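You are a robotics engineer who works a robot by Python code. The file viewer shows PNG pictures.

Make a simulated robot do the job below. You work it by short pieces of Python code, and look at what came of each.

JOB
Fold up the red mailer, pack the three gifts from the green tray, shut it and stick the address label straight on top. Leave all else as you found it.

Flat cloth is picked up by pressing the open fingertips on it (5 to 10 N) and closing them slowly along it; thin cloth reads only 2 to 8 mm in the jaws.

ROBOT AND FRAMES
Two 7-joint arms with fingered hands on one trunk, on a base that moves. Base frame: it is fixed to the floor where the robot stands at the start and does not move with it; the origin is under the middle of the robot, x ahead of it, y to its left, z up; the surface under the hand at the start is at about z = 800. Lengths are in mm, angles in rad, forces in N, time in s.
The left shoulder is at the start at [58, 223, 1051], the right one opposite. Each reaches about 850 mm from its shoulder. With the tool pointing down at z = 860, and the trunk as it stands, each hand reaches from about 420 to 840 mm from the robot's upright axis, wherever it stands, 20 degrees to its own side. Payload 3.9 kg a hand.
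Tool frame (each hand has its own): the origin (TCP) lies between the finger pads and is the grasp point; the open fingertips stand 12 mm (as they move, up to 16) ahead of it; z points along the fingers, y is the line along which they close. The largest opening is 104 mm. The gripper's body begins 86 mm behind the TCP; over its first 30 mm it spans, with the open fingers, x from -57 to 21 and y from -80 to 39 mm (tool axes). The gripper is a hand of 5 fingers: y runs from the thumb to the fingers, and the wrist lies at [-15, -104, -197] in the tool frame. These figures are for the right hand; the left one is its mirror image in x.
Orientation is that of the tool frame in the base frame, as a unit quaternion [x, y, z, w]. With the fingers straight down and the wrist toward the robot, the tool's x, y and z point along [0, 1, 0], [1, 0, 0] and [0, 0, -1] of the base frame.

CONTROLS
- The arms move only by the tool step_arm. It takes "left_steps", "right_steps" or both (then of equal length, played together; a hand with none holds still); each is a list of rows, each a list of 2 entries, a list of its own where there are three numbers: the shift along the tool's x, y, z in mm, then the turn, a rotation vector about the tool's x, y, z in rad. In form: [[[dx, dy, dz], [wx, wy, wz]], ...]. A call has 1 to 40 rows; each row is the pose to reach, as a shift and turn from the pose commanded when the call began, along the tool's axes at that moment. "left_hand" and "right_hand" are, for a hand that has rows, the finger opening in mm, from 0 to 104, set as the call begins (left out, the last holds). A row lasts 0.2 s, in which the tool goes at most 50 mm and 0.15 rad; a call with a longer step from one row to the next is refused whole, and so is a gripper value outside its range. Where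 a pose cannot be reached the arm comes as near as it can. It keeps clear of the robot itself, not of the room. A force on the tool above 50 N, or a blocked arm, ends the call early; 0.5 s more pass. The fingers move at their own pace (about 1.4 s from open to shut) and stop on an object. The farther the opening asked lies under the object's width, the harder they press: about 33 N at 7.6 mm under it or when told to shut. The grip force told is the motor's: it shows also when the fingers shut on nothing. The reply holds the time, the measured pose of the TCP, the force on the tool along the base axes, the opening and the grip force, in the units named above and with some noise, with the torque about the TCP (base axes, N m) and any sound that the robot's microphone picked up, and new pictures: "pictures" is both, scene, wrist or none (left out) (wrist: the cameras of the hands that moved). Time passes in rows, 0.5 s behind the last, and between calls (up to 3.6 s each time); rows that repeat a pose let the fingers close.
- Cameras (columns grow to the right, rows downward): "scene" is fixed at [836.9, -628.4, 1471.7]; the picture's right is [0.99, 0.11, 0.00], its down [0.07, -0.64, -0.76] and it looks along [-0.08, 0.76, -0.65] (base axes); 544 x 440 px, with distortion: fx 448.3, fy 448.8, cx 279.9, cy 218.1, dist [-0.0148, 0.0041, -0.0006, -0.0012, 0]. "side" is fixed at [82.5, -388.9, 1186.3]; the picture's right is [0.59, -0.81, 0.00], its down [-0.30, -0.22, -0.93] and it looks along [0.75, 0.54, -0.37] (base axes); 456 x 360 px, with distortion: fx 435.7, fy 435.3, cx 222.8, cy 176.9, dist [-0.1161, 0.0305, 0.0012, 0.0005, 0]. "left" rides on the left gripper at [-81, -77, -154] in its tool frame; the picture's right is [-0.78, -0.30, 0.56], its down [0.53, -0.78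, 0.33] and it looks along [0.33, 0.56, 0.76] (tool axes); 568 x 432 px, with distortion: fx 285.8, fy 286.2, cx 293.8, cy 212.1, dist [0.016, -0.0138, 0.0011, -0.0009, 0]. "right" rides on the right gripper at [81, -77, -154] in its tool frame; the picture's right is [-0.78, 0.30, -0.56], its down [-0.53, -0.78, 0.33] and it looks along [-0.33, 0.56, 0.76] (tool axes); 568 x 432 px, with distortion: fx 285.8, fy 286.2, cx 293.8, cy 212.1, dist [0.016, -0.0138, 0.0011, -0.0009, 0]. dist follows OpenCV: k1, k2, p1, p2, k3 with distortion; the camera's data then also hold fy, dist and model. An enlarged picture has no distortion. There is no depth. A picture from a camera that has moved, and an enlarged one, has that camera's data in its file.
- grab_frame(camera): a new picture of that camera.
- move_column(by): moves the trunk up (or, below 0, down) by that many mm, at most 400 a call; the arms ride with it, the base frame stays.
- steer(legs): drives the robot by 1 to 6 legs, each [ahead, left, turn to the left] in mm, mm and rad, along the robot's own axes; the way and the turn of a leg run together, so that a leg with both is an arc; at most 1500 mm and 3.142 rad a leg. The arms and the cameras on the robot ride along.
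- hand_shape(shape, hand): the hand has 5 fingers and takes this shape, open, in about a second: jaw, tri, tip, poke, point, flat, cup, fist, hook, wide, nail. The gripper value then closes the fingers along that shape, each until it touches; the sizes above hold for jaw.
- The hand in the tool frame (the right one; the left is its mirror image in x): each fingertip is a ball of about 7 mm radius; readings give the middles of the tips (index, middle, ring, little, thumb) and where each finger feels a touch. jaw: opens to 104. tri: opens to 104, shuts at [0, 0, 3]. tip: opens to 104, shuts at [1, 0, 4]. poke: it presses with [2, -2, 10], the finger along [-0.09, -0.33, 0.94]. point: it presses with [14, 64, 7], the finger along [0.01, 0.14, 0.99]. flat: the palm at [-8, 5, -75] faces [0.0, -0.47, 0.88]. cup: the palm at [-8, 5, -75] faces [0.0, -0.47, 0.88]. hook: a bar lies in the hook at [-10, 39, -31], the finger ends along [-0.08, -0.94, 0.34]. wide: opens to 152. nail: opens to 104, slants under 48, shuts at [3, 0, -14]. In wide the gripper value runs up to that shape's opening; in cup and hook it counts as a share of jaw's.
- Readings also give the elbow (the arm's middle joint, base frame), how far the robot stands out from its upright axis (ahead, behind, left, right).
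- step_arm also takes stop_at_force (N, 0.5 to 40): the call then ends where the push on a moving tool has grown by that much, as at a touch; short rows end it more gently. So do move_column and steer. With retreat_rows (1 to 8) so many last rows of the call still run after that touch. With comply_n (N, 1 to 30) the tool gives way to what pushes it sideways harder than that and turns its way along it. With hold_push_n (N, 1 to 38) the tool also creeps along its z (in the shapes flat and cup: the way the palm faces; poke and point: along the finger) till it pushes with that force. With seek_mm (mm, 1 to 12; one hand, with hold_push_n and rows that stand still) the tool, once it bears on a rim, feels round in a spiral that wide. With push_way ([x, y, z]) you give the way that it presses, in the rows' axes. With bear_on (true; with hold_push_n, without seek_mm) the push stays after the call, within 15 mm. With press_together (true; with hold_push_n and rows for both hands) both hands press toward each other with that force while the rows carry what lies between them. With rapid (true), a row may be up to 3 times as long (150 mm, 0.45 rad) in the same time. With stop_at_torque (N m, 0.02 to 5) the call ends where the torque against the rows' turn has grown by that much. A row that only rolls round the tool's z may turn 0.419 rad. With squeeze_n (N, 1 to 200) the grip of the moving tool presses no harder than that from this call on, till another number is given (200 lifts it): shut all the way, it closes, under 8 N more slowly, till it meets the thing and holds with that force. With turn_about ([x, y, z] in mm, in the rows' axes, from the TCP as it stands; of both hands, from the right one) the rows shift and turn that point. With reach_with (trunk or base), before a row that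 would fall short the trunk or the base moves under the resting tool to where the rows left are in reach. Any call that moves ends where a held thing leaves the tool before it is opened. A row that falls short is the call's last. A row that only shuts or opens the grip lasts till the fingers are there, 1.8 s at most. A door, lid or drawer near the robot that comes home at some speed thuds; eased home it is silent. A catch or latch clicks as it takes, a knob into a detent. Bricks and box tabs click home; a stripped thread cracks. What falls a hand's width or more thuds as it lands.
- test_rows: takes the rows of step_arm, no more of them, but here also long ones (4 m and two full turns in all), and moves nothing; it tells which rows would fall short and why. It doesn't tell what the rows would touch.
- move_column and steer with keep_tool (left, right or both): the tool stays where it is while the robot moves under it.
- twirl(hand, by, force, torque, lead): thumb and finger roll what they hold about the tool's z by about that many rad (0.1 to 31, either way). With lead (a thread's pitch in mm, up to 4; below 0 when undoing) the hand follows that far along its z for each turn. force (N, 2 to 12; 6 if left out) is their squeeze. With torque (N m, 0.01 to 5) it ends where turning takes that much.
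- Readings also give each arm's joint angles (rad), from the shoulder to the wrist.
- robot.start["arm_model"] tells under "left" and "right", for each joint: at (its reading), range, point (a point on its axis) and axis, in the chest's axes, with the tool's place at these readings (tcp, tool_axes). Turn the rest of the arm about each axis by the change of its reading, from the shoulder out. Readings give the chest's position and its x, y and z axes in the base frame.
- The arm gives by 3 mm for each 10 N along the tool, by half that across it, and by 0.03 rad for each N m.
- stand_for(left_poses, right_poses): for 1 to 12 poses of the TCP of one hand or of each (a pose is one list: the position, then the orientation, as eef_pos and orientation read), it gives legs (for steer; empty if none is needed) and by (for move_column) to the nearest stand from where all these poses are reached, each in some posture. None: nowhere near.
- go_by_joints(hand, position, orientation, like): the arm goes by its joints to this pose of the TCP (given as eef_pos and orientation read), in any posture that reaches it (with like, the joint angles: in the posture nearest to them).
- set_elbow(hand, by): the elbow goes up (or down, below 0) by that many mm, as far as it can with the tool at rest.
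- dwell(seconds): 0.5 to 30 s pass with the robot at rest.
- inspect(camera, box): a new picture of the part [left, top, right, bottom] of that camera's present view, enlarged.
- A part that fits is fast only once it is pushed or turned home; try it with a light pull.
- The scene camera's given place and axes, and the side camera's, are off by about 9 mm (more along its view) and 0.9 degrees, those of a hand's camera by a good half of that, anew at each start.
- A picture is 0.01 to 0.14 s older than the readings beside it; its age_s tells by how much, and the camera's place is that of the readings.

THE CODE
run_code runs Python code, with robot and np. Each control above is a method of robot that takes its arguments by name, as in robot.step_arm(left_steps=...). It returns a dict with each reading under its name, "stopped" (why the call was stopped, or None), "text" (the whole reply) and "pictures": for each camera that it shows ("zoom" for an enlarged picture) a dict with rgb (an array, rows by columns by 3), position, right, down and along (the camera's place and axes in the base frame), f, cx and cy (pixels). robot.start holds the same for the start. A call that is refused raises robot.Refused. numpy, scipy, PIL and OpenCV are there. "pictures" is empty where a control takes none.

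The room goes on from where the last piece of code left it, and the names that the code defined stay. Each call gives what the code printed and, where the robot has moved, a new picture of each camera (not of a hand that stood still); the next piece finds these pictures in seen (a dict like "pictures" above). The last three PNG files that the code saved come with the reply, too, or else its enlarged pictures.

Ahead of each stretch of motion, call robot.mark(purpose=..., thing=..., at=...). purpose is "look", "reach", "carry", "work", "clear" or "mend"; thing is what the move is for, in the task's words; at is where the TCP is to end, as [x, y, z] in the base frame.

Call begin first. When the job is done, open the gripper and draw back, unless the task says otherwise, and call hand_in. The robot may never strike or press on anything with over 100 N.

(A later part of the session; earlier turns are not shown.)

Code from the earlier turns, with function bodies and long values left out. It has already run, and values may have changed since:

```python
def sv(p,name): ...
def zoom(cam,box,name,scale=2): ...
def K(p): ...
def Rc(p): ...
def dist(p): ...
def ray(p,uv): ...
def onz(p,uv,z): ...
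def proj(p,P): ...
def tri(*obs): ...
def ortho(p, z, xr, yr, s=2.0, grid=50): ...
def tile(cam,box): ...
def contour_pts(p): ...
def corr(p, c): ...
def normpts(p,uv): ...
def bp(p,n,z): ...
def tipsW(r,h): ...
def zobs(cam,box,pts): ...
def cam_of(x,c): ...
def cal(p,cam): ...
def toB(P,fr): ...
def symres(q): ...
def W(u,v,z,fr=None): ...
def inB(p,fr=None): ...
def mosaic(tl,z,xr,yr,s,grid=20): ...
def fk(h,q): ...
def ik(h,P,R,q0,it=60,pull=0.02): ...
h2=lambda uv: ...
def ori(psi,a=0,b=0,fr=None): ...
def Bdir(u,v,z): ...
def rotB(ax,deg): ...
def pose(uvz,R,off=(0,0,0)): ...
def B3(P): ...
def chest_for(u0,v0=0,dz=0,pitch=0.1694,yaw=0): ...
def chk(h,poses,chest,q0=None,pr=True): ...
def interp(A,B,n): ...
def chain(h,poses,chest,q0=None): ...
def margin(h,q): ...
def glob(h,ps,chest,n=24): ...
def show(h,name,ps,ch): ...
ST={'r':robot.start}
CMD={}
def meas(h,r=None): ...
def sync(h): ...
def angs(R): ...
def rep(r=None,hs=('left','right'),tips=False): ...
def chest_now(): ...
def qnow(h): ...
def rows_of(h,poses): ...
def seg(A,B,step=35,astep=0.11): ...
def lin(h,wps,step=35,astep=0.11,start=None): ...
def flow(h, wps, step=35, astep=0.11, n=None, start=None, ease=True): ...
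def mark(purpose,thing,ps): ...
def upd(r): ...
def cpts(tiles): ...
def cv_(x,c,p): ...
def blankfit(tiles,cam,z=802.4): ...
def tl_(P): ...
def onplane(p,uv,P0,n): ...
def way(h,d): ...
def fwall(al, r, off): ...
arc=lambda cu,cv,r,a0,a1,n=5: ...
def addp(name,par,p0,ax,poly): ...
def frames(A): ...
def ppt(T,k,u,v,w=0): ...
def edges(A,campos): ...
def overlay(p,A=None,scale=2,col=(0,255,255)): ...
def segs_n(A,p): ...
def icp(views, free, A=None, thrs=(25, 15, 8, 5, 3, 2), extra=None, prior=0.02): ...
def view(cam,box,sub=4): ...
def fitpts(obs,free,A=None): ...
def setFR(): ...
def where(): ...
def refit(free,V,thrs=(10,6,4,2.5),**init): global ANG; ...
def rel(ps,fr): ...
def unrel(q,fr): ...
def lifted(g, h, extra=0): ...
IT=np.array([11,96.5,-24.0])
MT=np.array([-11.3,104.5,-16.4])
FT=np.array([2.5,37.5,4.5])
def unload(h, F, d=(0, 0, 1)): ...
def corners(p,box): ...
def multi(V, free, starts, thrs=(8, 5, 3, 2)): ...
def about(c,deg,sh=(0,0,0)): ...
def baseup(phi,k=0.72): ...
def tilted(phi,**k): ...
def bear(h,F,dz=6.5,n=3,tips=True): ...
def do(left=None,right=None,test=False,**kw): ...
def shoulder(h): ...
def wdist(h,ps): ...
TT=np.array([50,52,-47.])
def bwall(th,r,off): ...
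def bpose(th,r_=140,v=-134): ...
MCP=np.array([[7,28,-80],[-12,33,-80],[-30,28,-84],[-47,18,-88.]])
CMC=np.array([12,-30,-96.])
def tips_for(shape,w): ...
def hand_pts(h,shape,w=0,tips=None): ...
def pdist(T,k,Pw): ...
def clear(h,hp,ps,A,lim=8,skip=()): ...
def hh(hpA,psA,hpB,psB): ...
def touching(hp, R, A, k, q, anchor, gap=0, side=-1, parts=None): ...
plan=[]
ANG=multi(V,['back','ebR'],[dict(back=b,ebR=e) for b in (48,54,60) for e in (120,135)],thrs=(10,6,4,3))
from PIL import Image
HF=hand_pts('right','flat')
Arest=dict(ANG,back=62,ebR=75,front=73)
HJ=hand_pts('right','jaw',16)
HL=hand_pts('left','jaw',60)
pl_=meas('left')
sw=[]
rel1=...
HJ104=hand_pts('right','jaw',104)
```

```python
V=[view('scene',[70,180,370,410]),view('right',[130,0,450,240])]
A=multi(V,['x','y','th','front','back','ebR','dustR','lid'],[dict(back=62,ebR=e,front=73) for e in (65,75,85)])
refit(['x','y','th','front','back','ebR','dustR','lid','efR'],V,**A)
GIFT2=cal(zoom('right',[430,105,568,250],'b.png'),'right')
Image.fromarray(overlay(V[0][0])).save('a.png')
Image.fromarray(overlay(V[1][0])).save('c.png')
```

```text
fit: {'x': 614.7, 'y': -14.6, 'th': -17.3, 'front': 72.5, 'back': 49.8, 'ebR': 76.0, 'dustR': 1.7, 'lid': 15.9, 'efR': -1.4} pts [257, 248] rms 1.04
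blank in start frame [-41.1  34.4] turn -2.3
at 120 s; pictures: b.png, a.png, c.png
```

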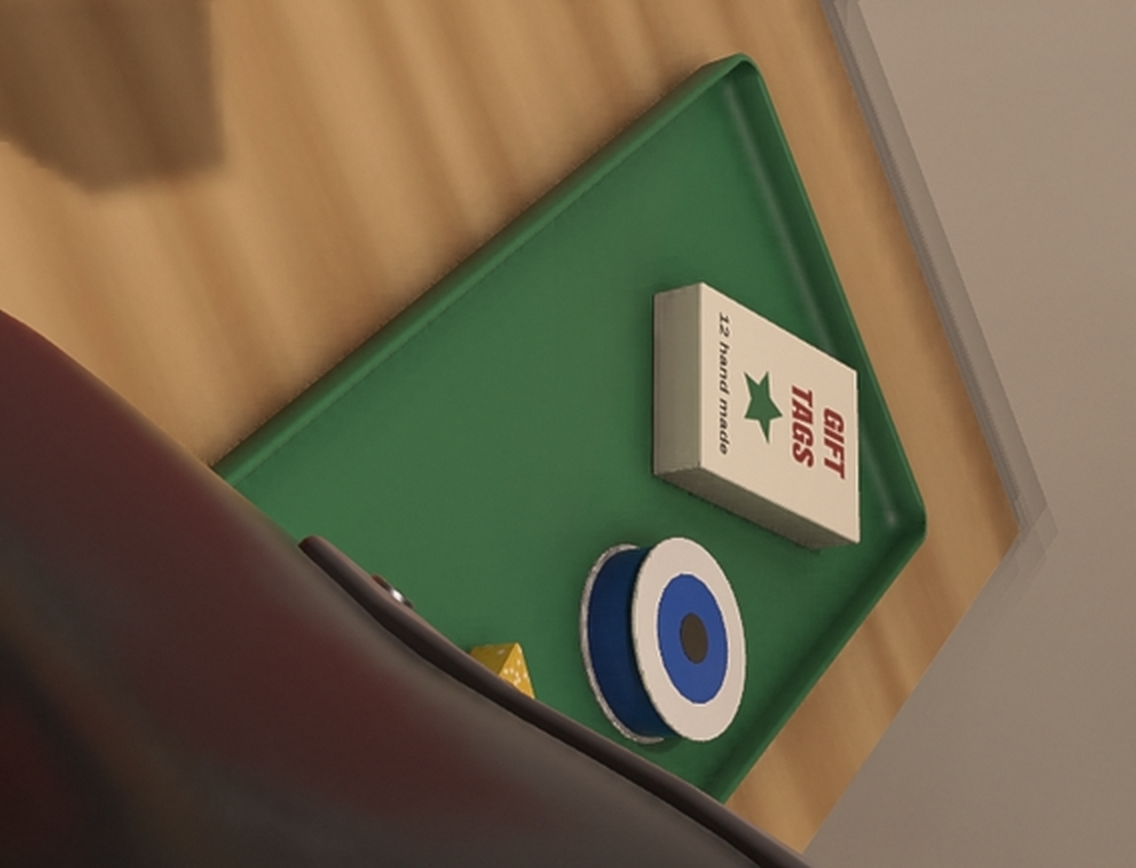

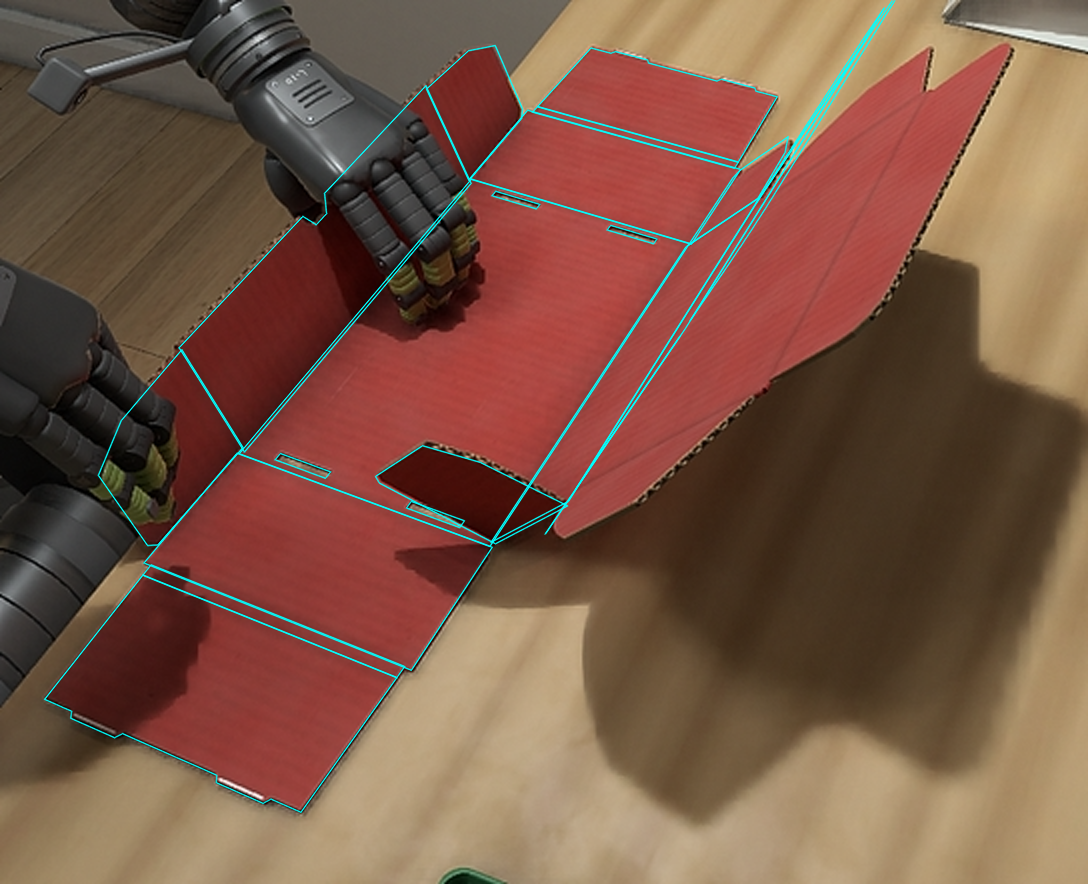

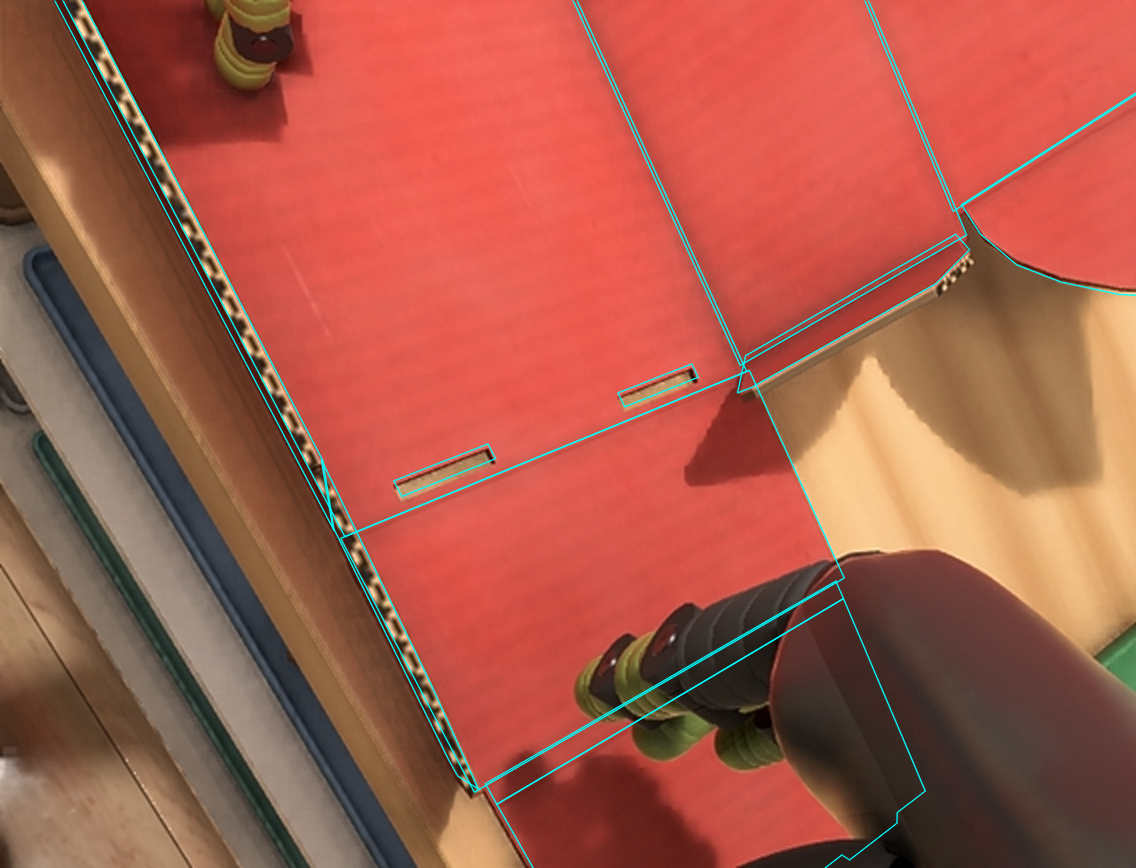

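```python
refit(['x','y','th','front','back','ebR','dustR','lid','efR'],V,lid=0,dustR=10,back=50)
Arest=dict(ANG)
pl_=meas('left'); sw=[]
for be,al,psi,a,s,gap in [(0,73,20,15,48,12),(3,82,20,13,48,0),(20,85,19,11,46,0),(40,84,18,9,44,0),(60,80,16,7,42,0),(80,75,14,5,40,0),(100,70,12,4,40,0),(120,66,10,4,46,0),(141,62,10,4,50,0)]:
    A=dict(Arest,efR=be,front=al)
    R=ori(psi,a)
    anc=np.array([6,15,3.7]) if be<70 else (np.array([3,5,3.]) if be<110 else np.array([0,-16,2.7]))
    q=touching(HJ,R,A,'efR',(-76.3-38,-117.3-s),anc,gap=gap)
    sw.append(q)
    print(be,np.round(B3(q[0]),1),clear('right',HJ,q,A,lim=10),hh(HJ,q,HL,pl_),wdist('right',q))
```

```text
fit: {'x': 614.6, 'y': -14.7, 'th': -17.3, 'front': 72.5, 'back': 48.9, 'ebR': 76.3, 'dustR': 11.6, 'lid': 1.3, 'efR': -1.4} pts [358, 247] rms 0.93
blank in start frame [-41.1  34.2] turn -2.4
0 [-164.3 -175.6  824.7] [] cam-cam 59 263
3 [-128.9 -177.6  840.7] ['efR-middle 0(-142,-176,out)'] cam-cam 75 280
20 [-103.9 -181.2  844.4] ['efR-index 0(-146,-164,out)'] cam-cam 84 294
40 [ -85.1 -179.1  845.7] ['efR-index 0(-147,-169,out)'] cam-cam 88 305
60 [ -70.8 -168.3  848.4] ['efR-index 0(-146,-174,out)'] cam-cam 87 313
80 [ -55.8 -151.2  850.5] ['efR-index 0(-137,-182,out)'] cam-cam 84 324
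100 [ -54.3 -126.7  854.5] ['efR-index 0(-135,-187,out)'] cam-cam 78 329
120 [-35.1 -99.7 855.6] ['efR-thumb -0(-114,-163,out)'] index-index 82 355
141 [-43.9 -81.6 854.6] ['efR-thumb 0(-114,-167,out)'] index-index 63 356
at 120 s; pictures: none, as the robot has not moved
```

```python
wp=[pose((-150,-200,880),(25,16)),pose((-158,-183,846),(20,15)),pose((-129,-178,841),(20,13))]
ap=flow('right',wp,n=8)
arc=[pose((-104,-180,844),(19,11)),pose((-85,-177,846),(18,9)),pose((-68,-166,848),(16,7)),pose((-53,-147,850),(14,5)),pose((-43,-123,853),(12,4)),pose((-39.5,-100,855),(10,4)),pose((-43.5,-82,854.6),(10,4))]
allp=flow('right',wp+arc,step=17,astep=.1)
for i,q in enumerate(allp):
    w=max(16,104-(i+1)*.2*55); print(i,w,np.round(B3(q[0]),0),clear('right',hand_pts('right','jaw',w),q,ANG,lim=8),wdist('right',q))
do(right=allp,test=True)
```

```text
0 93.0 [-119. -213.  893.] [] 282
1 82.0 [-133. -209.  890.] ['efR-index 4(-150,-182,in)'] 268
2 71.0 [-146. -203.  883.] [] 257
3 60.0 [-153. -195.  872.] [] 253
4 49.0 [-156. -189.  858.] [] 255
5 37.999999999999986 [-157. -182.  845.] [] 258
6 26.999999999999986 [-142. -179.  842.] ['efR-middle -3(-146,-176,out)'] 270
7 16 [-127. -178.  841.] ['efR-index -10(-146,-160,out)'] 282
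8 16 [-111. -180.  843.] ['efR-index -9(-128,-166,in)'] 290
9 16 [ -96. -179.  845.] ['efR-index -4(-114,-169,in)'] 299
10 16 [ -81. -176.  846.] ['efR-thumb -9(-136,-179,out)'] 308
11 16 [ -69. -166.  848.] ['efR-thumb -2(-122,-170,in)'] 316
12 16 [ -58. -155.  849.] ['efR-thumb 8(-120,-158,in)'] 323
13 16 [ -50. -142.  851.] [] 331
14 16 [ -44. -128.  852.] [] 338
15 16 [ -41. -112.  854.] [] 346
16 16 [-40. -97. 855.] [] 353
17 16 [-42. -86. 855.] [] 356
18 16 [-43. -82. 855.] [] 357
19 rows: every row is in reach
right fingertips at the last pose, as now bent (base frame): [[607.0, -81.0, 848.0], [606.0, -97.0, 847.0], [609.0, -116.0, 853.0], [604.0, -132.0, 873.0], [496.0, -66.0, 855.0]]
at 120 s; pictures: scene, side
```

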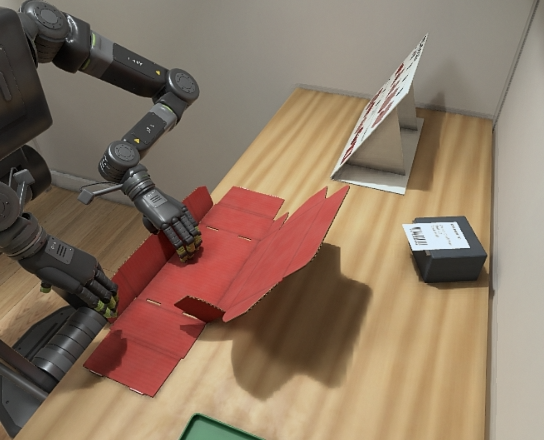

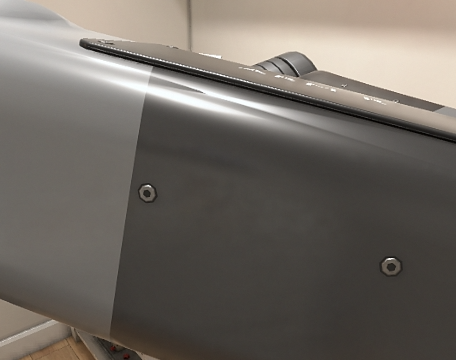

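```python
last=[]
for be,al,s in [(120,69,50),(140,66,53)]:
    A=dict(ANG,efR=be,front=al); q=touching(HJ,ori(10,4),A,'efR',(-76.3-29,-117.3-s),np.array([0,-16,2.7])); last.append(q); print(np.round(B3(q[0]),1),clear('right',HJ,q,A,lim=12),hh(HJ,q,HL,pl_))
wp=[pose((-150,-202,884),(25,16)),pose((-159,-184,846),(20,15)),pose((-129,-178,840),(20,13))]
arc=[pose((-104,-180,842),(19,11)),pose((-85,-177,843),(18,9)),pose((-68,-166,844),(16,7)),pose((-52,-148,845),(14,5)),pose((-40,-124,846),(12,4))]+last
allp=flow('right',wp+arc,step=17,astep=.1)
mark('work','right front ear of the mailer',allp[-1])
r=do(right=allp,right_hand=16); rep(hs=['right'],tips=True)
V=[view('scene',[70,180,370,410]),view('right',[100,30,468,330])]
A=multi(V,['x','y','th','front','efR'],[dict(efR=e,front=f) for e in (125,140) for f in (60,70)])
refit(['x','y','th','front','back','ebR','efR'],V,**A)
Image.fromarray(overlay(V[0][0])).save('a.png')
Image.fromarray(overlay(V[1][0])).save('c.png')
```

```text
[-25.8 -97.9 847.1] ['efR-thumb 0(-140,-177,out)'] index-index 83
[-34.4 -80.  846.1] ['efR-thumb 0(-105,-170,out)'] index-index 63
r t 124.1 tcp [-35.7 -79.5 846.3] ang [9.9 4.1 0.1] F [ 0.6 -1.1  0.7] w 17.4 g 0.1 q [1.14, 0.52, -1.45, 2.04, 0.59, -1.51, 1.34]
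   > left_still pressing with: 20
   > left_touch: [-, [10.6, 36.8, 11.0], -, -, -]
   > right_touch: [-, -, -, -, [3.2, -23.3, 4.7]]
   > right joints allow a turn about the tool's z of: [1.745, -4.014]
r t 124.1 tcp [-35.7 -79.5 846.3] ang [9.9 4.1 0.1] F [ 0.6 -1.1  0.7] w 17.4 g 0.1 q [1.14, 0.52, -1.45, 2.04, 0.59, -1.51, 1.34]
   tips [[-21.7, -70.6, 841.7], [-19.6, -88.1, 841.7], [-16.2, -103.5, 845.7], [-9.1, -119.2, 857.3], [-51.5, -81.7, 844.0]]
   > left_still pressing with: 20
   > left_touch: [-, [10.6, 36.8, 11.0], -, -, -]
   > right_touch: [-, -, -, -, [3.2, -23.3, 4.7]]
   > right joints allow a turn about the tool's z of: [1.745, -4.014]
fit: {'x': 614.5, 'y': -13.7, 'th': -17.3, 'front': 66.3, 'back': 48.8, 'ebR': 78.0, 'efR': 139.8} pts [333, 139] rms 0.93
blank in start frame [-41.5  35.2] turn -2.3
at 124 s; pictures: scene, right, side, a.png, c.png
```

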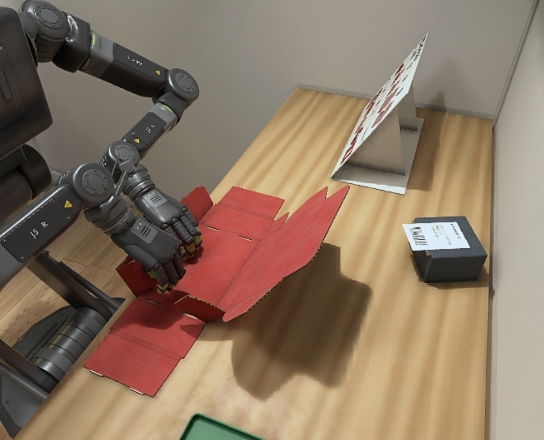

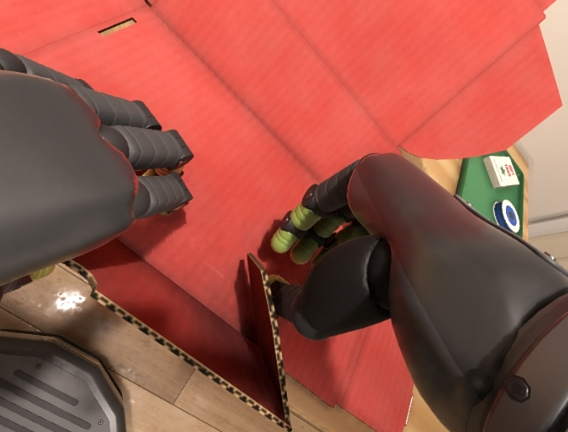

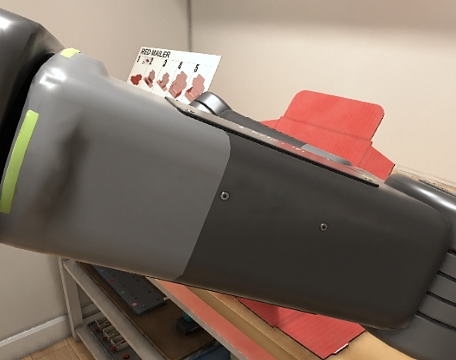

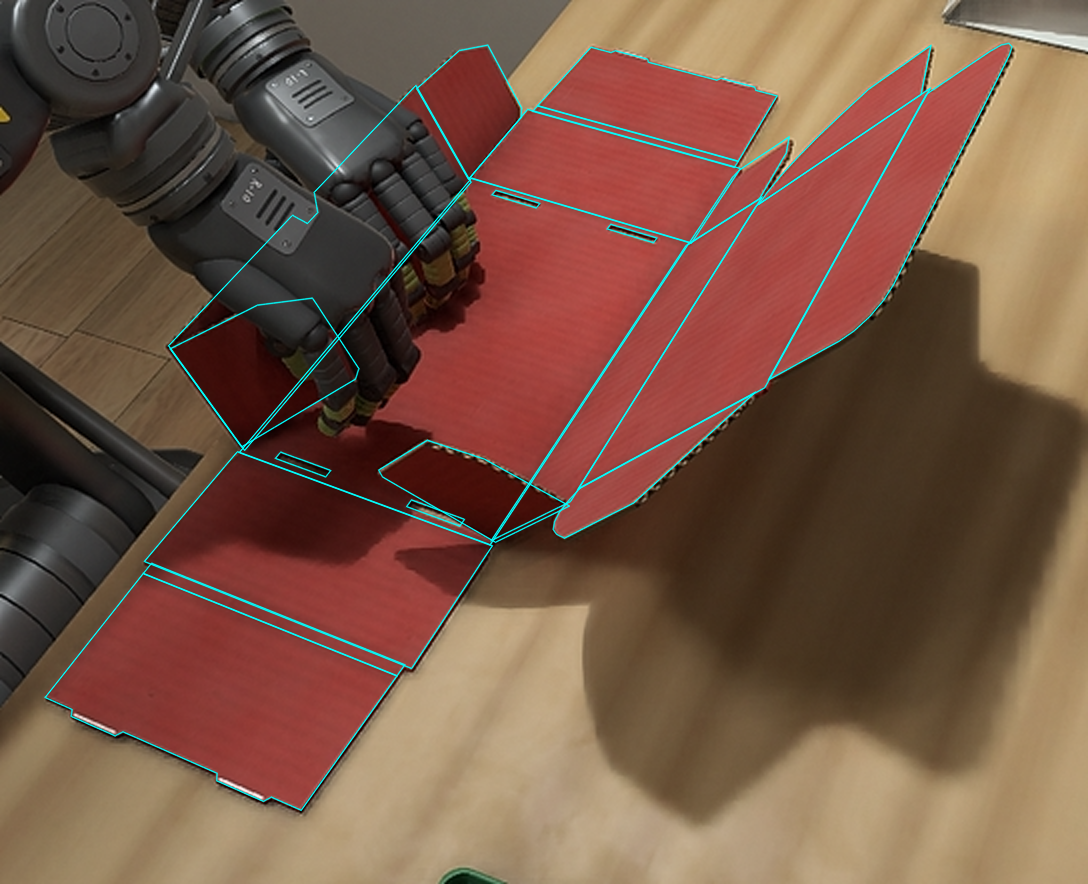

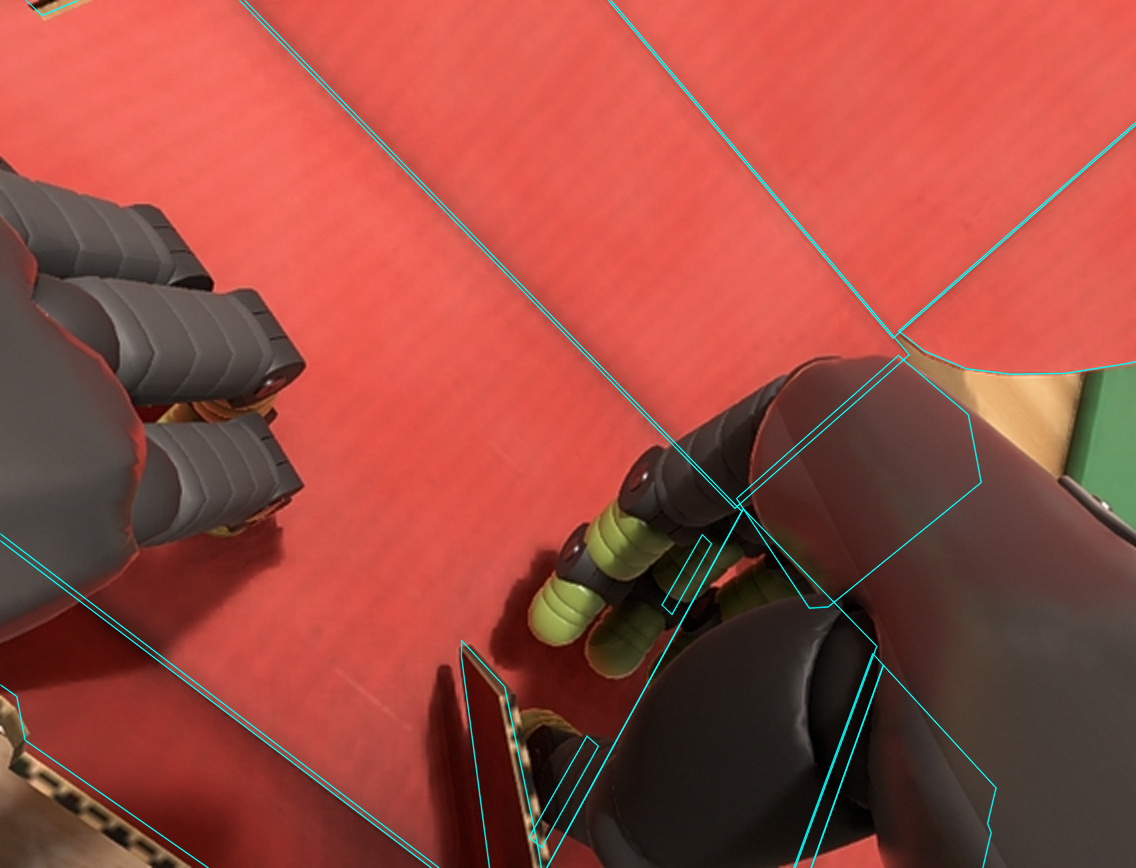

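```python
HL16=hand_pts('left','jaw',16); HR60=hand_pts('right','jaw',60); HR16=HJ
TH16=np.array([0,-16,2.7])
Arest=dict(ANG,efR=75,front=70,ebR=76)
relR=flow('right',[pose((-33,-93,848),(24,4),TH16),pose((-12,-93,851),(45,3),TH16),pose((-5,-70,848),(62,1),TH16)],step=18,astep=.135)
for q in relR: print(np.round(B3(q[0]),0),angs(q[1]),clear('right',HR16,q,Arest,lim=10),hh(HR16,q,HL,pl_),wdist('right',q))
bearR=pose((0,-20,800+2.6+11.2+3),(78,0))
print(clear('right',HR60,bearR,Arest,lim=25),wdist('right',bearR))
IT16=np.array([-6,15,3.7])
swL=[]
for be,al,psi,a,rr,s,gap in [(0,49,-92,-40,48,55,5),(5,58,-92,-40,50,55,0),(25,60,-92,-40,50,54,0),(45,59,-92,-38,48,52,0),(65,57,-90,-36,45,52,0),(85,54,-85,-34,42,52,0),(105,51,-76,-32,38,52,0),(125,49,-66,-30,34,52,0),(140,47,-58,-30,32,52,0)]:
    A=dict(Arest,ebL=be,back=al)
    R=ori(psi,a)
    q=touching(HL16,R,A,'ebL',(76.3+rr,117.3+s),IT16 if be<100 else np.array([8,15,4.]),gap=gap)
    swL.append(q)
    print(be,np.round(B3(q[0]),1),clear('left',HL16,q,A,lim=10),hh(HL16,q,HR60,bearR),wdist('left',q))
```

```text
[-30. -83. 847.] [13.4  4.   0. ] [] index-index 66 370
[-22. -86. 849.] [20.4  4.   0. ] [] index-index 70 375
[-15. -86. 850.] [27.4  3.8  0. ] [] index-index 72 382
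[ -8. -85. 852.] [34.3  3.5  0. ] [] index-index 73 391
[ -2. -83. 853.] [41.3  3.2  0. ] [] index-index 73 400
[  0. -79. 853.] [48.2  2.6  0. ] [] index-index 70 409
[  2. -70. 852.] [55.1  1.8  0.1] [] index-index 62 419
[  2. -60. 851.] [59.9  1.2  0. ] [] index-index 55 428
[  3. -56. 850.] [62.  1.  0.] [] index-index 52 431
['base-middle 3(18,13,in)', 'table-middle 5'] 472
0 [137.6 186.  810.3] ['ebL-index 5(147,185,out)', 'table-thumb -10'] index-little 170 701
5 [120.3 187.3 829.9] ['ebL-index 0(143,182,out)', 'table-thumb 9'] index-little 164 679
25 [ 98.4 185.5 843.1] ['ebL-index 0(139,180,out)'] index-ring 154 654
45 [ 82.4 175.4 851.1] ['ebL-index -0(137,179,out)'] index-ring 139 630
65 [ 70.3 161.3 856.8] ['ebL-index -0(121,169,out)', 'dustL-little 9(160,155,in)'] index-middle 122 604
85 [ 64.4 145.3 859.9] ['ebL-index 0(118,169,out)'] index-middle 105 574
105 [ 48.  124.8 859.2] ['ebL-index -0(105,180,out)'] index-middle 81 523
125 [ 49.2 105.2 854.1] ['ebL-middle 0(111,166,out)'] index-middle 62 488
140 [ 53.9  91.8 848.1] ['ebL-middle -0(109,166,out)'] index-ring 51 468
at 124 s; pictures: none, as the robot has not moved
```

```python
IL=np.array([-6,37,3.7]); FNG=['index','middle','ring','little']
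swL=[]
for be,al,psi,a,rr,s,gap in [(0,49,-8,-8,46,42,7),(4,60,-8,-8,46,42,0),(25,62,-10,-8,44,44,0),(45,60,-14,-8,42,46,0),(65,57,-18,-8,40,46,0),(85,54,-22,-8,38,46,0),(105,51,-26,-8,36,48,0),(125,49,-30,-8,33,50,0),(139,47,-30,-8,31,52,0)]:
    A=dict(Arest,ebL=be,back=al)
    R=ori(psi,a)
    q=touching(HL,R,A,'ebL',(76.3+rr,117.3+s),IL,gap=gap,parts=FNG)
    swL.append(q)
    print(be,np.round(B3(q[0]),1),'idx',np.round(B3(q[0]+q[1].apply(IL)),0),clear('left',HL,q,A,lim=14),hh(HL,q,HR60,bearR),wdist('left',q))
```

```text
0 [117.5 170.4 793.6] idx [153. 159. 795.] ['ebL-thumb -10(80,173,out)', 'dustL-index 3(170,161,in)', 'outL-thumb -7(79,173,in)', 'strL-thumb 13(79,174,out)', 'table-thumb -23'] cam-index 69 478
4 [ 87.3 172.4 825.7] idx [123. 161. 827.] ['ebL-index 0(152,161,out)', 'dustL-index 9(165,162,in)', 'outL-thumb 7(50,177,in)', 'table-thumb 10'] cam-index 91 438
25 [ 66.1 180.7 836. ] idx [102. 168. 838.] ['ebL-index 0(151,170,out)'] cam-palm 113 418
45 [ 48.3 180.6 844.4] idx [ 83. 166. 846.] ['ebL-index 0(144,177,out)'] cam-palm 132 402
65 [ 35.8 169.7 852. ] idx [ 69. 153. 853.] ['ebL-index 0(141,182,out)'] index-middle 128 391
85 [ 30.1 151.4 856.8] idx [ 62. 132. 858.] ['ebL-index 0(138,185,out)'] index-middle 107 386
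105 [ 30.4 134.8 858.3] idx [ 61. 113. 860.] ['ebL-index -0(112,165,out)'] index-ring 88 389
125 [ 34.2 119.4 854.7] idx [ 63.  96. 856.] ['ebL-index -0(109,167,out)'] index-ring 72 398
139 [ 38.6 107.4 850. ] idx [ 68.  84. 852.] ['ebL-index 0(107,169,out)'] index-ring 62 403
at 124 s; pictures: none, as the robot has not moved
```

```python
mark('clear','right front ear of the mailer',relR[-1])
r=do(right=relR)
V=[view('scene',[70,180,370,410]),view('right',[60,60,428,360])]
A=multi(V,['x','y','th','front','efR'],[dict(efR=e,front=f) for e in (70,80) for f in (66,72)])
refit(['x','y','th','front','back','ebR','efR'],V,**A)
Image.fromarray(overlay(V[0][0])).save('a.png')
bearR=pose((0,-20,800+2.6+11.2+3),(78,0))
P,R=CMD['left']; up1=(P+R.apply([0,0,-60]),R); up2=(P+R.apply([0,0,-112])+Bdir(6,8,0),R)
overB=pose((118,172,905),(-6,-10),IL)
goL=flow('left',[up1,up2,pose((20,120,935),(-10,-14),IL),overB],step=36)
goR=flow('right',[pose((1,-34,842),(72,0)),bearR],n=7)
for i,q in enumerate(goL): 
    g=goR[min(i,len(goR)-1)]
    print(np.round(B3(q[0]),0),clear('left',HL,q,ANG,lim=8),hh(HL,q,HR60,g),clear('right',HR60,g,ANG,lim=8),wdist('left',q))
do(left=goL,right=goR,test=True)
```

```text
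r t 126.3 tcp [  3.6 -56.7 850.1] ang [61.7  0.9  0.1] F [ 0.2  1.  -0.6] w 15.9 g 0.1 q [1.27, 0.59, -1.5, 1.78, 1.15, -0.89, 0.2]
   > left_still pressing with: 20
   > left_touch: [-, [12.0, 37.7, 11.9], -, -, -]
   > right joints allow a turn about the tool's z of: [2.793, -2.967]
fit: {'x': 614.6, 'y': -14.9, 'th': -17.4, 'front': 66.7, 'back': 48.9, 'ebR': 93.1, 'efR': 72.1} pts [338, 196] rms 0.83
blank in start frame [-41.   34.1] turn -2.4
[-81.  18. 808.] ['base-middle -1(-43,29,in)', 'front-thumbbase 0(-153,10,out)', 'table-middle 2'] cam-cam 47 [] 326
[-85.  18. 839.] ['front-thumb 8(-156,13,out)'] cam-cam 38 [] 307
[-87.  19. 870.] [] cam-cam 38 [] 291
[-87.  25. 901.] [] index-palm 40 [] 277
[-77.  49. 916.] [] index-index 40 [] 265
[-62.  75. 923.] [] index-index 52 ['base-middle 7(19,11,in)'] 266
[-44. 100. 927.] [] index-index 71 ['base-middle 3(18,13,in)', 'table-middle 5'] 274
[-24. 124. 929.] [] index-middle 93 ['base-middle 3(18,13,in)', 'table-middle 5'] 289
[  0. 144. 928.] [] index-middle 112 ['base-middle 3(18,13,in)', 'table-middle 5'] 313
[ 27. 160. 923.] [] index-middle 132 ['base-middle 3(18,13,in)', 'table-middle 5'] 343
[ 54. 173. 914.] [] thumb-middle 148 ['base-middle 3(18,13,in)', 'table-middle 5'] 374
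[ 73. 179. 906.] [] cam-palm 151 ['base-middle 3(18,13,in)', 'table-middle 5'] 396
[ 82. 182. 902.] [] cam-palm 148 ['base-middle 3(18,13,in)', 'table-middle 5'] 406
13 rows: every row is in reach
left fingertips at the last pose, as now bent (base frame): [[781.0, 55.0, 928.0], [792.0, 68.0, 928.0], [802.0, 82.0, 932.0], [809.0, 94.0, 944.0], [730.0, 105.0, 905.0]]
right fingertips at the last pose, as now bent (base frame): [[610.0, -18.0, 814.0], [625.0, -26.0, 814.0], [639.0, -34.0, 818.0], [654.0, -39.0, 830.0], [599.0, -47.0, 815.0]]
at 126 s; pictures: scene, right, side, a.png
```

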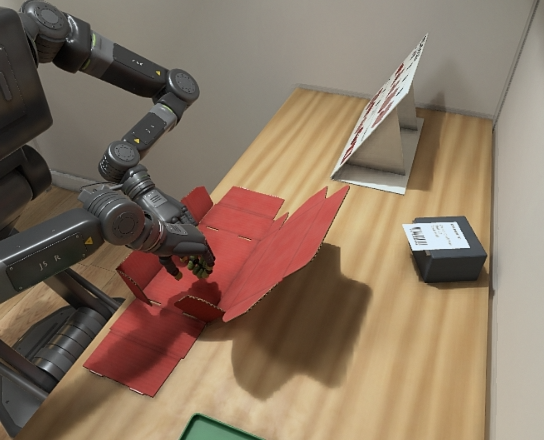

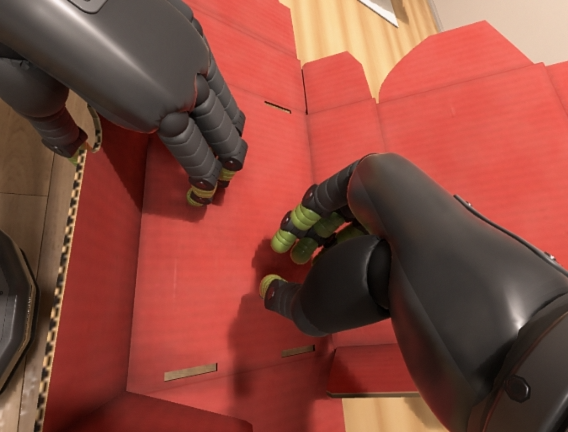

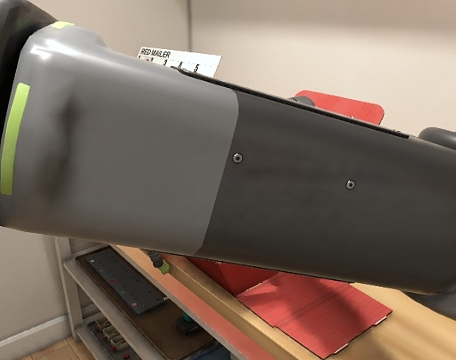

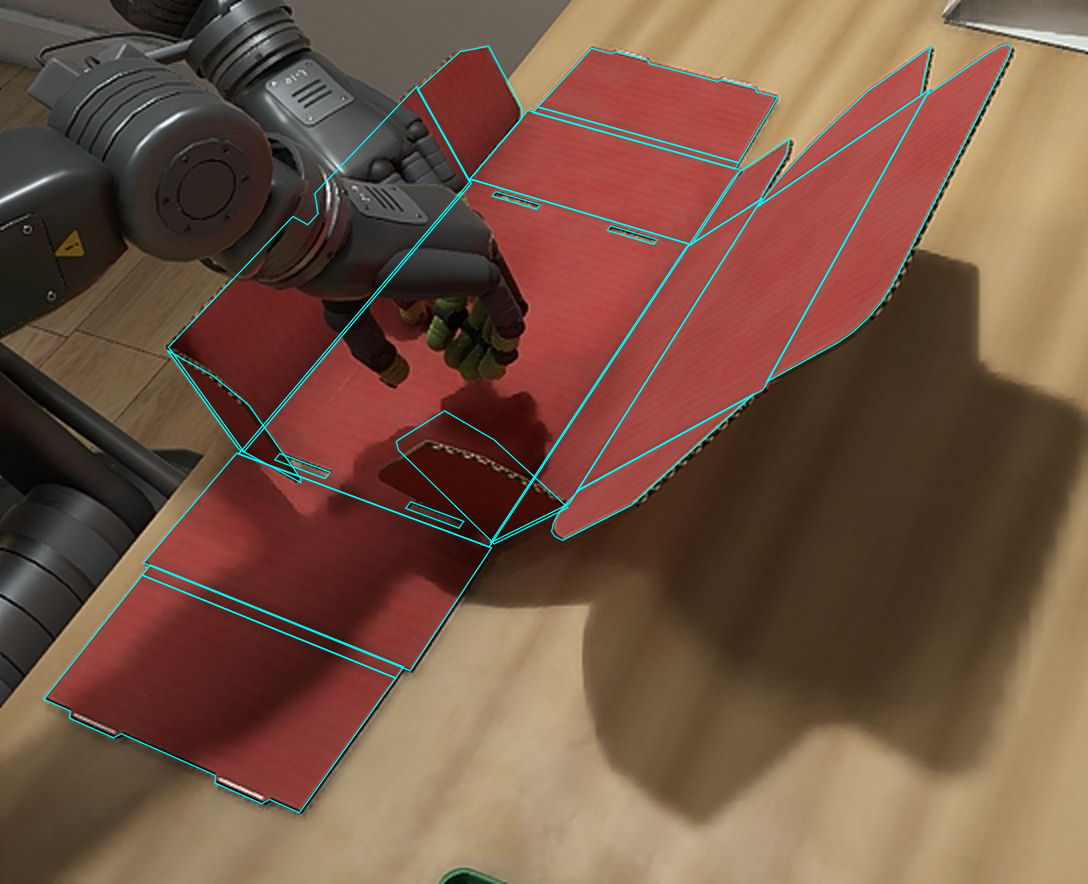

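```python
ANG['ebR']=76
P,R=CMD['left']; up1=(P+Bdir(-22,3,60),R); up2=(P+Bdir(-26,12,112),R)
goL=flow('left',[up1,up2,pose((20,120,935),(-10,-11),IL),overB],step=36)
goR=flow('right',[pose((1,-34,842),(72,0)),bearR],n=8)
mark('reach','mailer base (right hand) and left back ear (left hand)',goL[-1])
r=do(left=goL,right=goR,right_hand=60)
sync('left')
mark('work','hold the mailer base down',bearR)
r=bear('right',20)
V=[view('scene',[70,150,370,380]),view('left',[100,40,468,340])]
refit(['x','y','th','front','back','lid','ebL'],V)
Image.fromarray(overlay(V[0][0])).save('a.png')
Image.fromarray(overlay(V[1][0])).save('b.png')
```

```text
Traceback (most recent call last):
  File "code75", line 6, in <module>
    r=do(left=goL,right=goR,right_hand=60)
  File "code54", line 9, in do
    if 'every row is in reach' not in t and not kw.pop('anyway',False): raise RuntimeError('not moved: '+t)
                                                                        ^^^^^^^^^^^^^^^^^^^^^^^^^^^^^^^^^^^
RuntimeError: not moved: left hand would fall short: row 4, 5 (row 4: joint 4 at its end (1 is at the shoulder); short by 9.0 mm and 0.0 rad; another posture of the arm reaches the last pose; with reach_with the robot looks for a place from which the rows are in reach)
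left fingertips at the last pose, as now bent (base frame): [[781.0, 55.0, 928.0], [792.0, 68.0, 928.0], [802.0, 82.0, 932.0], [809.0, 94.0, 944.0], [730.0, 105.0, 905.0]]
right fingertips at the last pose, as now bent (base frame): [[610.0, -18.0, 814.0], [625.0, -26.0, 814.0], [639.0, -34.0, 818.0], [654.0, -39.0, 830.0], [599.0, -47.0, 815.0]]
at 126 s; pictures: scene, side
```

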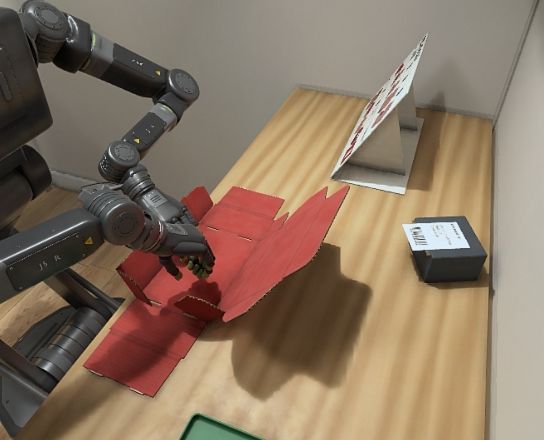

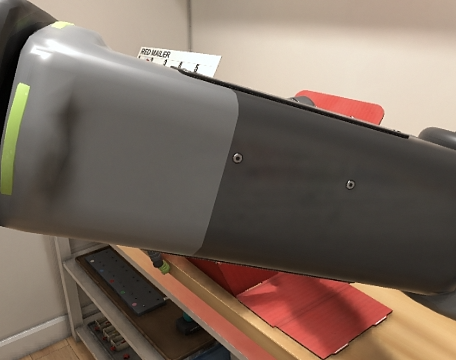

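```python
P,R=CMD['left']; up1=(P+Bdir(-18,2,56),ori(-16,-6)); up2=(P+Bdir(-14,10,108),ori(-15,0))
goL=flow('left',[up1,up2,pose((20,120,930),(-10,-6),IL),overB],step=36)
for i,q in enumerate(goL): 
    g=goR[min(i,len(goR)-1)]
    print(np.round(B3(q[0]),0),clear('left',HL,q,ANG,lim=8),hh(HL,q,HR60,g),wdist('left',q))
mark('reach','mailer base (right hand) and left back ear (left hand)',goL[-1])
r=do(left=goL,right=goR,right_hand=60)
sync('left')
mark('work','hold the mailer base down',bearR)
r=bear('right',20)
V=[view('scene',[70,150,370,380]),view('left',[100,40,468,340])]
refit(['x','y','th','front','back','lid','ebL'],V)
Image.fromarray(overlay(V[0][0])).save('a.png')
Image.fromarray(overlay(V[1][0])).save('b.png')
```

```text
[-83.  18. 799.] ['base-index -7(-46,10,out)', 'front-thumbbase 2(-156,10,out)', 'table-middle -8'] index-index 54 328
[-91.  19. 816.] ['base-middle 7(-52,24,in)'] index-index 56 310
[-95.  20. 837.] [] middle-index 55 295
[-95.  22. 865.] [] middle-index 48 286
[-93.  27. 897.] [] index-palm 40 284
[-80.  48. 914.] [] index-palm 38 282
[-64.  74. 922.] [] index-index 46 285
[-46. 100. 927.] [] index-index 66 295
[-25. 124. 929.] [] index-middle 89 309
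[ -0. 144. 929.] [] index-middle 110 329
[ 26. 160. 923.] [] index-middle 131 353
[ 54. 172. 914.] [] thumb-middle 148 379
[ 73. 179. 906.] [] cam-palm 152 398
[ 82. 182. 902.] [] cam-palm 148 406
l t 129.7 tcp [107.4 138.2 918.7] ang [-22.5 -18.2   0.5] F [ 0.1 -0.1  0.4] w 61.3 g 0.0 q [1.23, 0.91, -1.37, 1.82, 0.72, -0.72, 0.75]
r t 129.7 tcp [-8.000e-01 -1.940e+01  8.164e+02] ang [78.1  0.2  0.2] F [0.1 0.3 0. ] w 59.4 g 0.0 q [1.24, 0.47, -1.53, 1.6, 1.38, -0.82, -0.25]
   > left joints allow a turn about the tool's z of: [0.349, -2.618]
   > right joints allow a turn about the tool's z of: [3.142, -2.618]
r t 131.4 tcp [ 5.000e-01 -1.830e+01  8.142e+02] ang [78.  -0.5  0. ] F [-2.6 -3.2 19.1] w 60.3 g 0.1 q [1.23, 0.47, -1.53, 1.58, 1.39, -0.8, -0.26]
   tips [[2.0, 18.1, 810.8], [18.8, 16.2, 810.7], [34.7, 13.5, 814.7], [50.0, 11.8, 827.1], [-7.6, -56.1, 810.2]]
   > left_mean force: [0.25, -0.24, 0.27]
   > right_mean force: [-2.75, -2.8, 21.89]
   > right_still pressing with: 20
   > right_touch: [[10.1, 40.0, 12.6], [-8.8, 36.3, 11.5], -, -, [4.1, -44.4, 11.0]]
   > right joints allow a turn about the tool's z of: [3.142, -2.443]
fit: {'x': 614.8, 'y': -15.1, 'th': -17.5, 'front': 64.4, 'back': 49.3, 'lid': 0.8, 'ebL': 12.5} pts [289, 129] rms 0.96
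blank in start frame [-40.8  33.9] turn -2.5
at 131 s; pictures: scene, right, left, side, a.png, b.png
```

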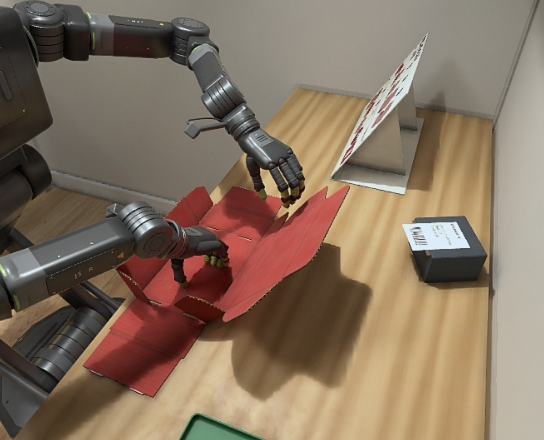

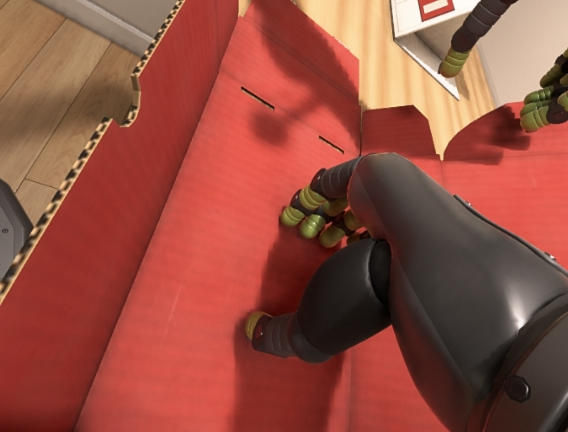

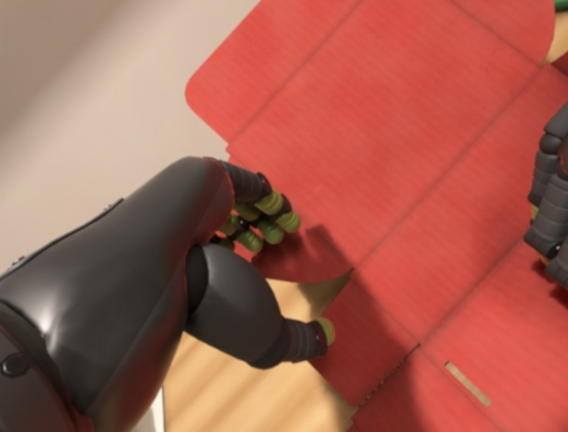

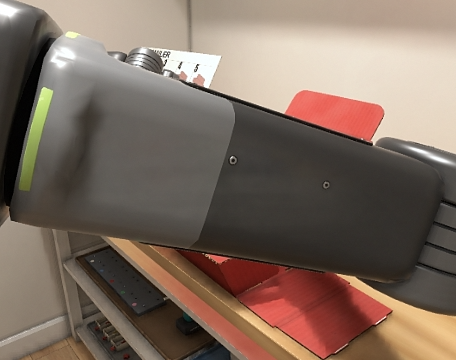

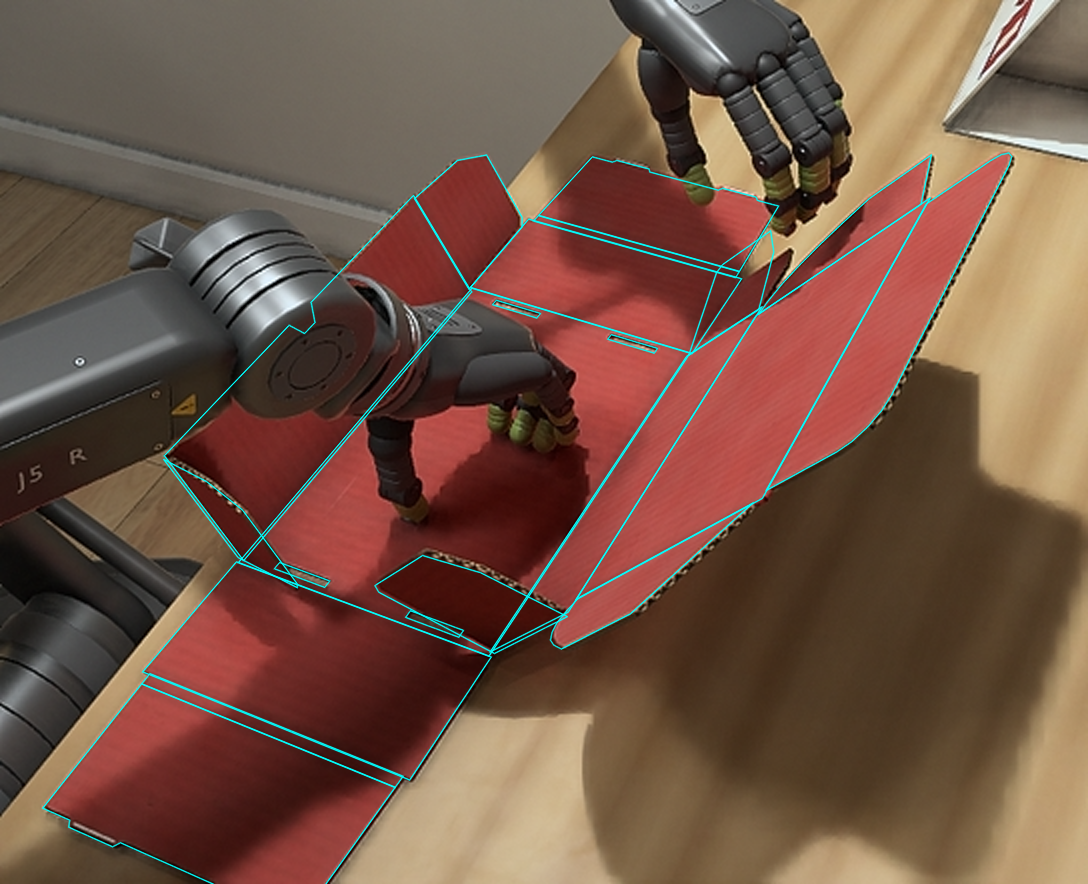

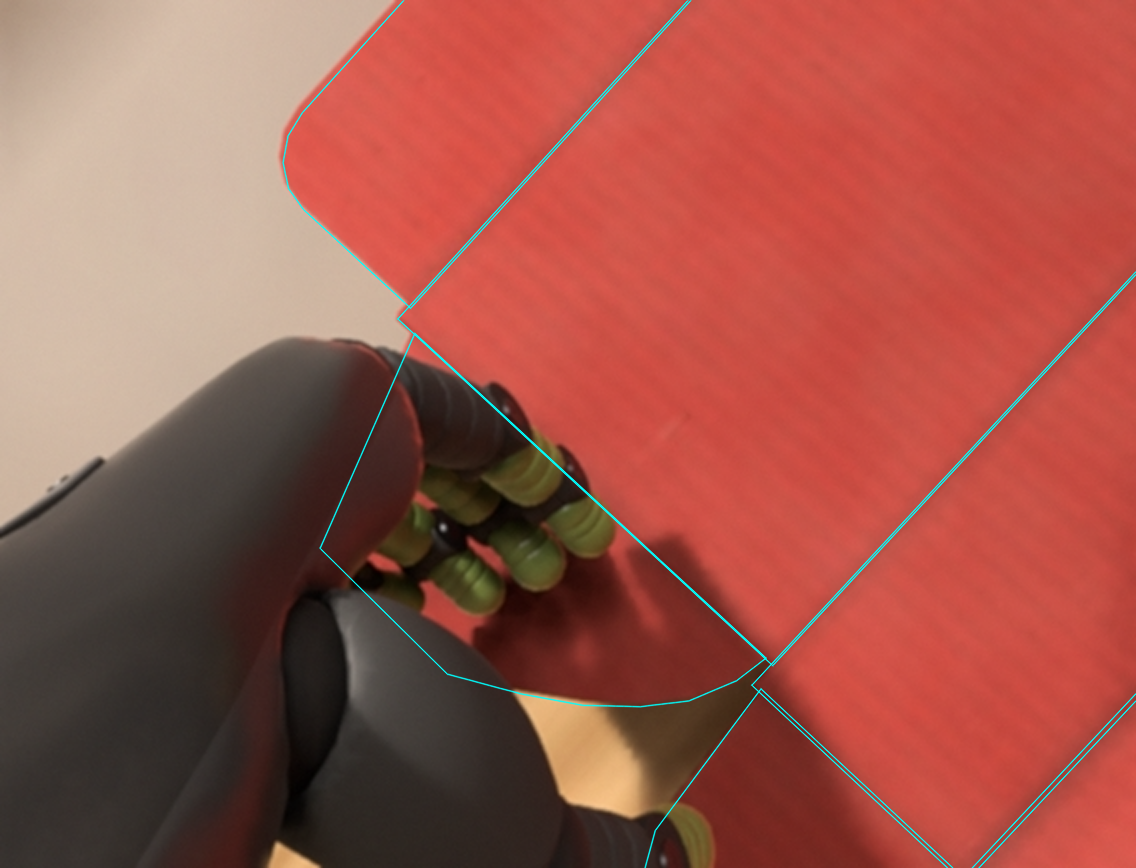

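```python
ANG['ebL']=0; ANG['front']=65.5
pr_=meas('right')
wp=[pose((131,168,880),(-10,-12),IL),pose((137,171,838),(-6,-10),IL),pose((121,169,830),(-6,-9),IL),pose((102,168,838),(-10,-8),IL),pose((83,165,845),(-14,-8),IL),pose((69,152,851),(-18,-8),IL),pose((62,133,855),(-22,-8),IL),pose((61,113,856),(-26,-8),IL),pose((63,96,853),(-29,-8),IL),pose((68,84.5,850.5),(-30,-8),IL)]
swb=flow('left',wp,step=17,astep=.1)
for q in swb: print(np.round(B3(q[0]+q[1].apply(IL)),0),clear('left',HL,q,ANG,lim=9),hh(HL,q,HR60,pr_),wdist('left',q))
do(left=swb,test=True)
```

```text
[137. 127. 923.] [] thumb-middle 137 423
[134. 141. 914.] [] thumb-middle 145 421
[132. 155. 903.] [] cam-palm 146 422
[131. 165. 889.] [] cam-palm 138 424
[132. 169. 872.] [] cam-palm 124 429
[134. 170. 856.] ['ebL-index 5(155,169,out)'] cam-palm 111 436
[137. 171. 840.] ['ebL-index 5(155,170,out)'] cam-index 98 444
[125. 169. 831.] ['ebL-index -8(144,169,out)', 'outL-thumb 9(51,182,in)'] cam-index 94 438
[110. 168. 834.] ['ebL-index -9(126,168,out)'] cam-index 105 426
[ 95. 167. 841.] ['ebL-middle 0(120,183,in)'] cam-palm 120 414
[ 80. 164. 846.] [] cam-palm 134 401
[ 68. 151. 851.] [] index-middle 125 392
[ 62. 134. 855.] [] index-middle 107 389
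[ 61. 117. 856.] [] index-ring 90 392
[ 62.  99. 854.] [] index-ring 74 397
[ 66.  89. 851.] [] index-ring 65 403
[ 68.  85. 850.] [] index-ring 62 406
17 rows: every row is in reach
left fingertips at the last pose, as now bent (base frame): [[704.0, 43.0, 851.0], [716.0, 55.0, 851.0], [729.0, 66.0, 855.0], [739.0, 76.0, 867.0], [658.0, 102.0, 842.0]]
at 131 s; pictures: scene, side
```

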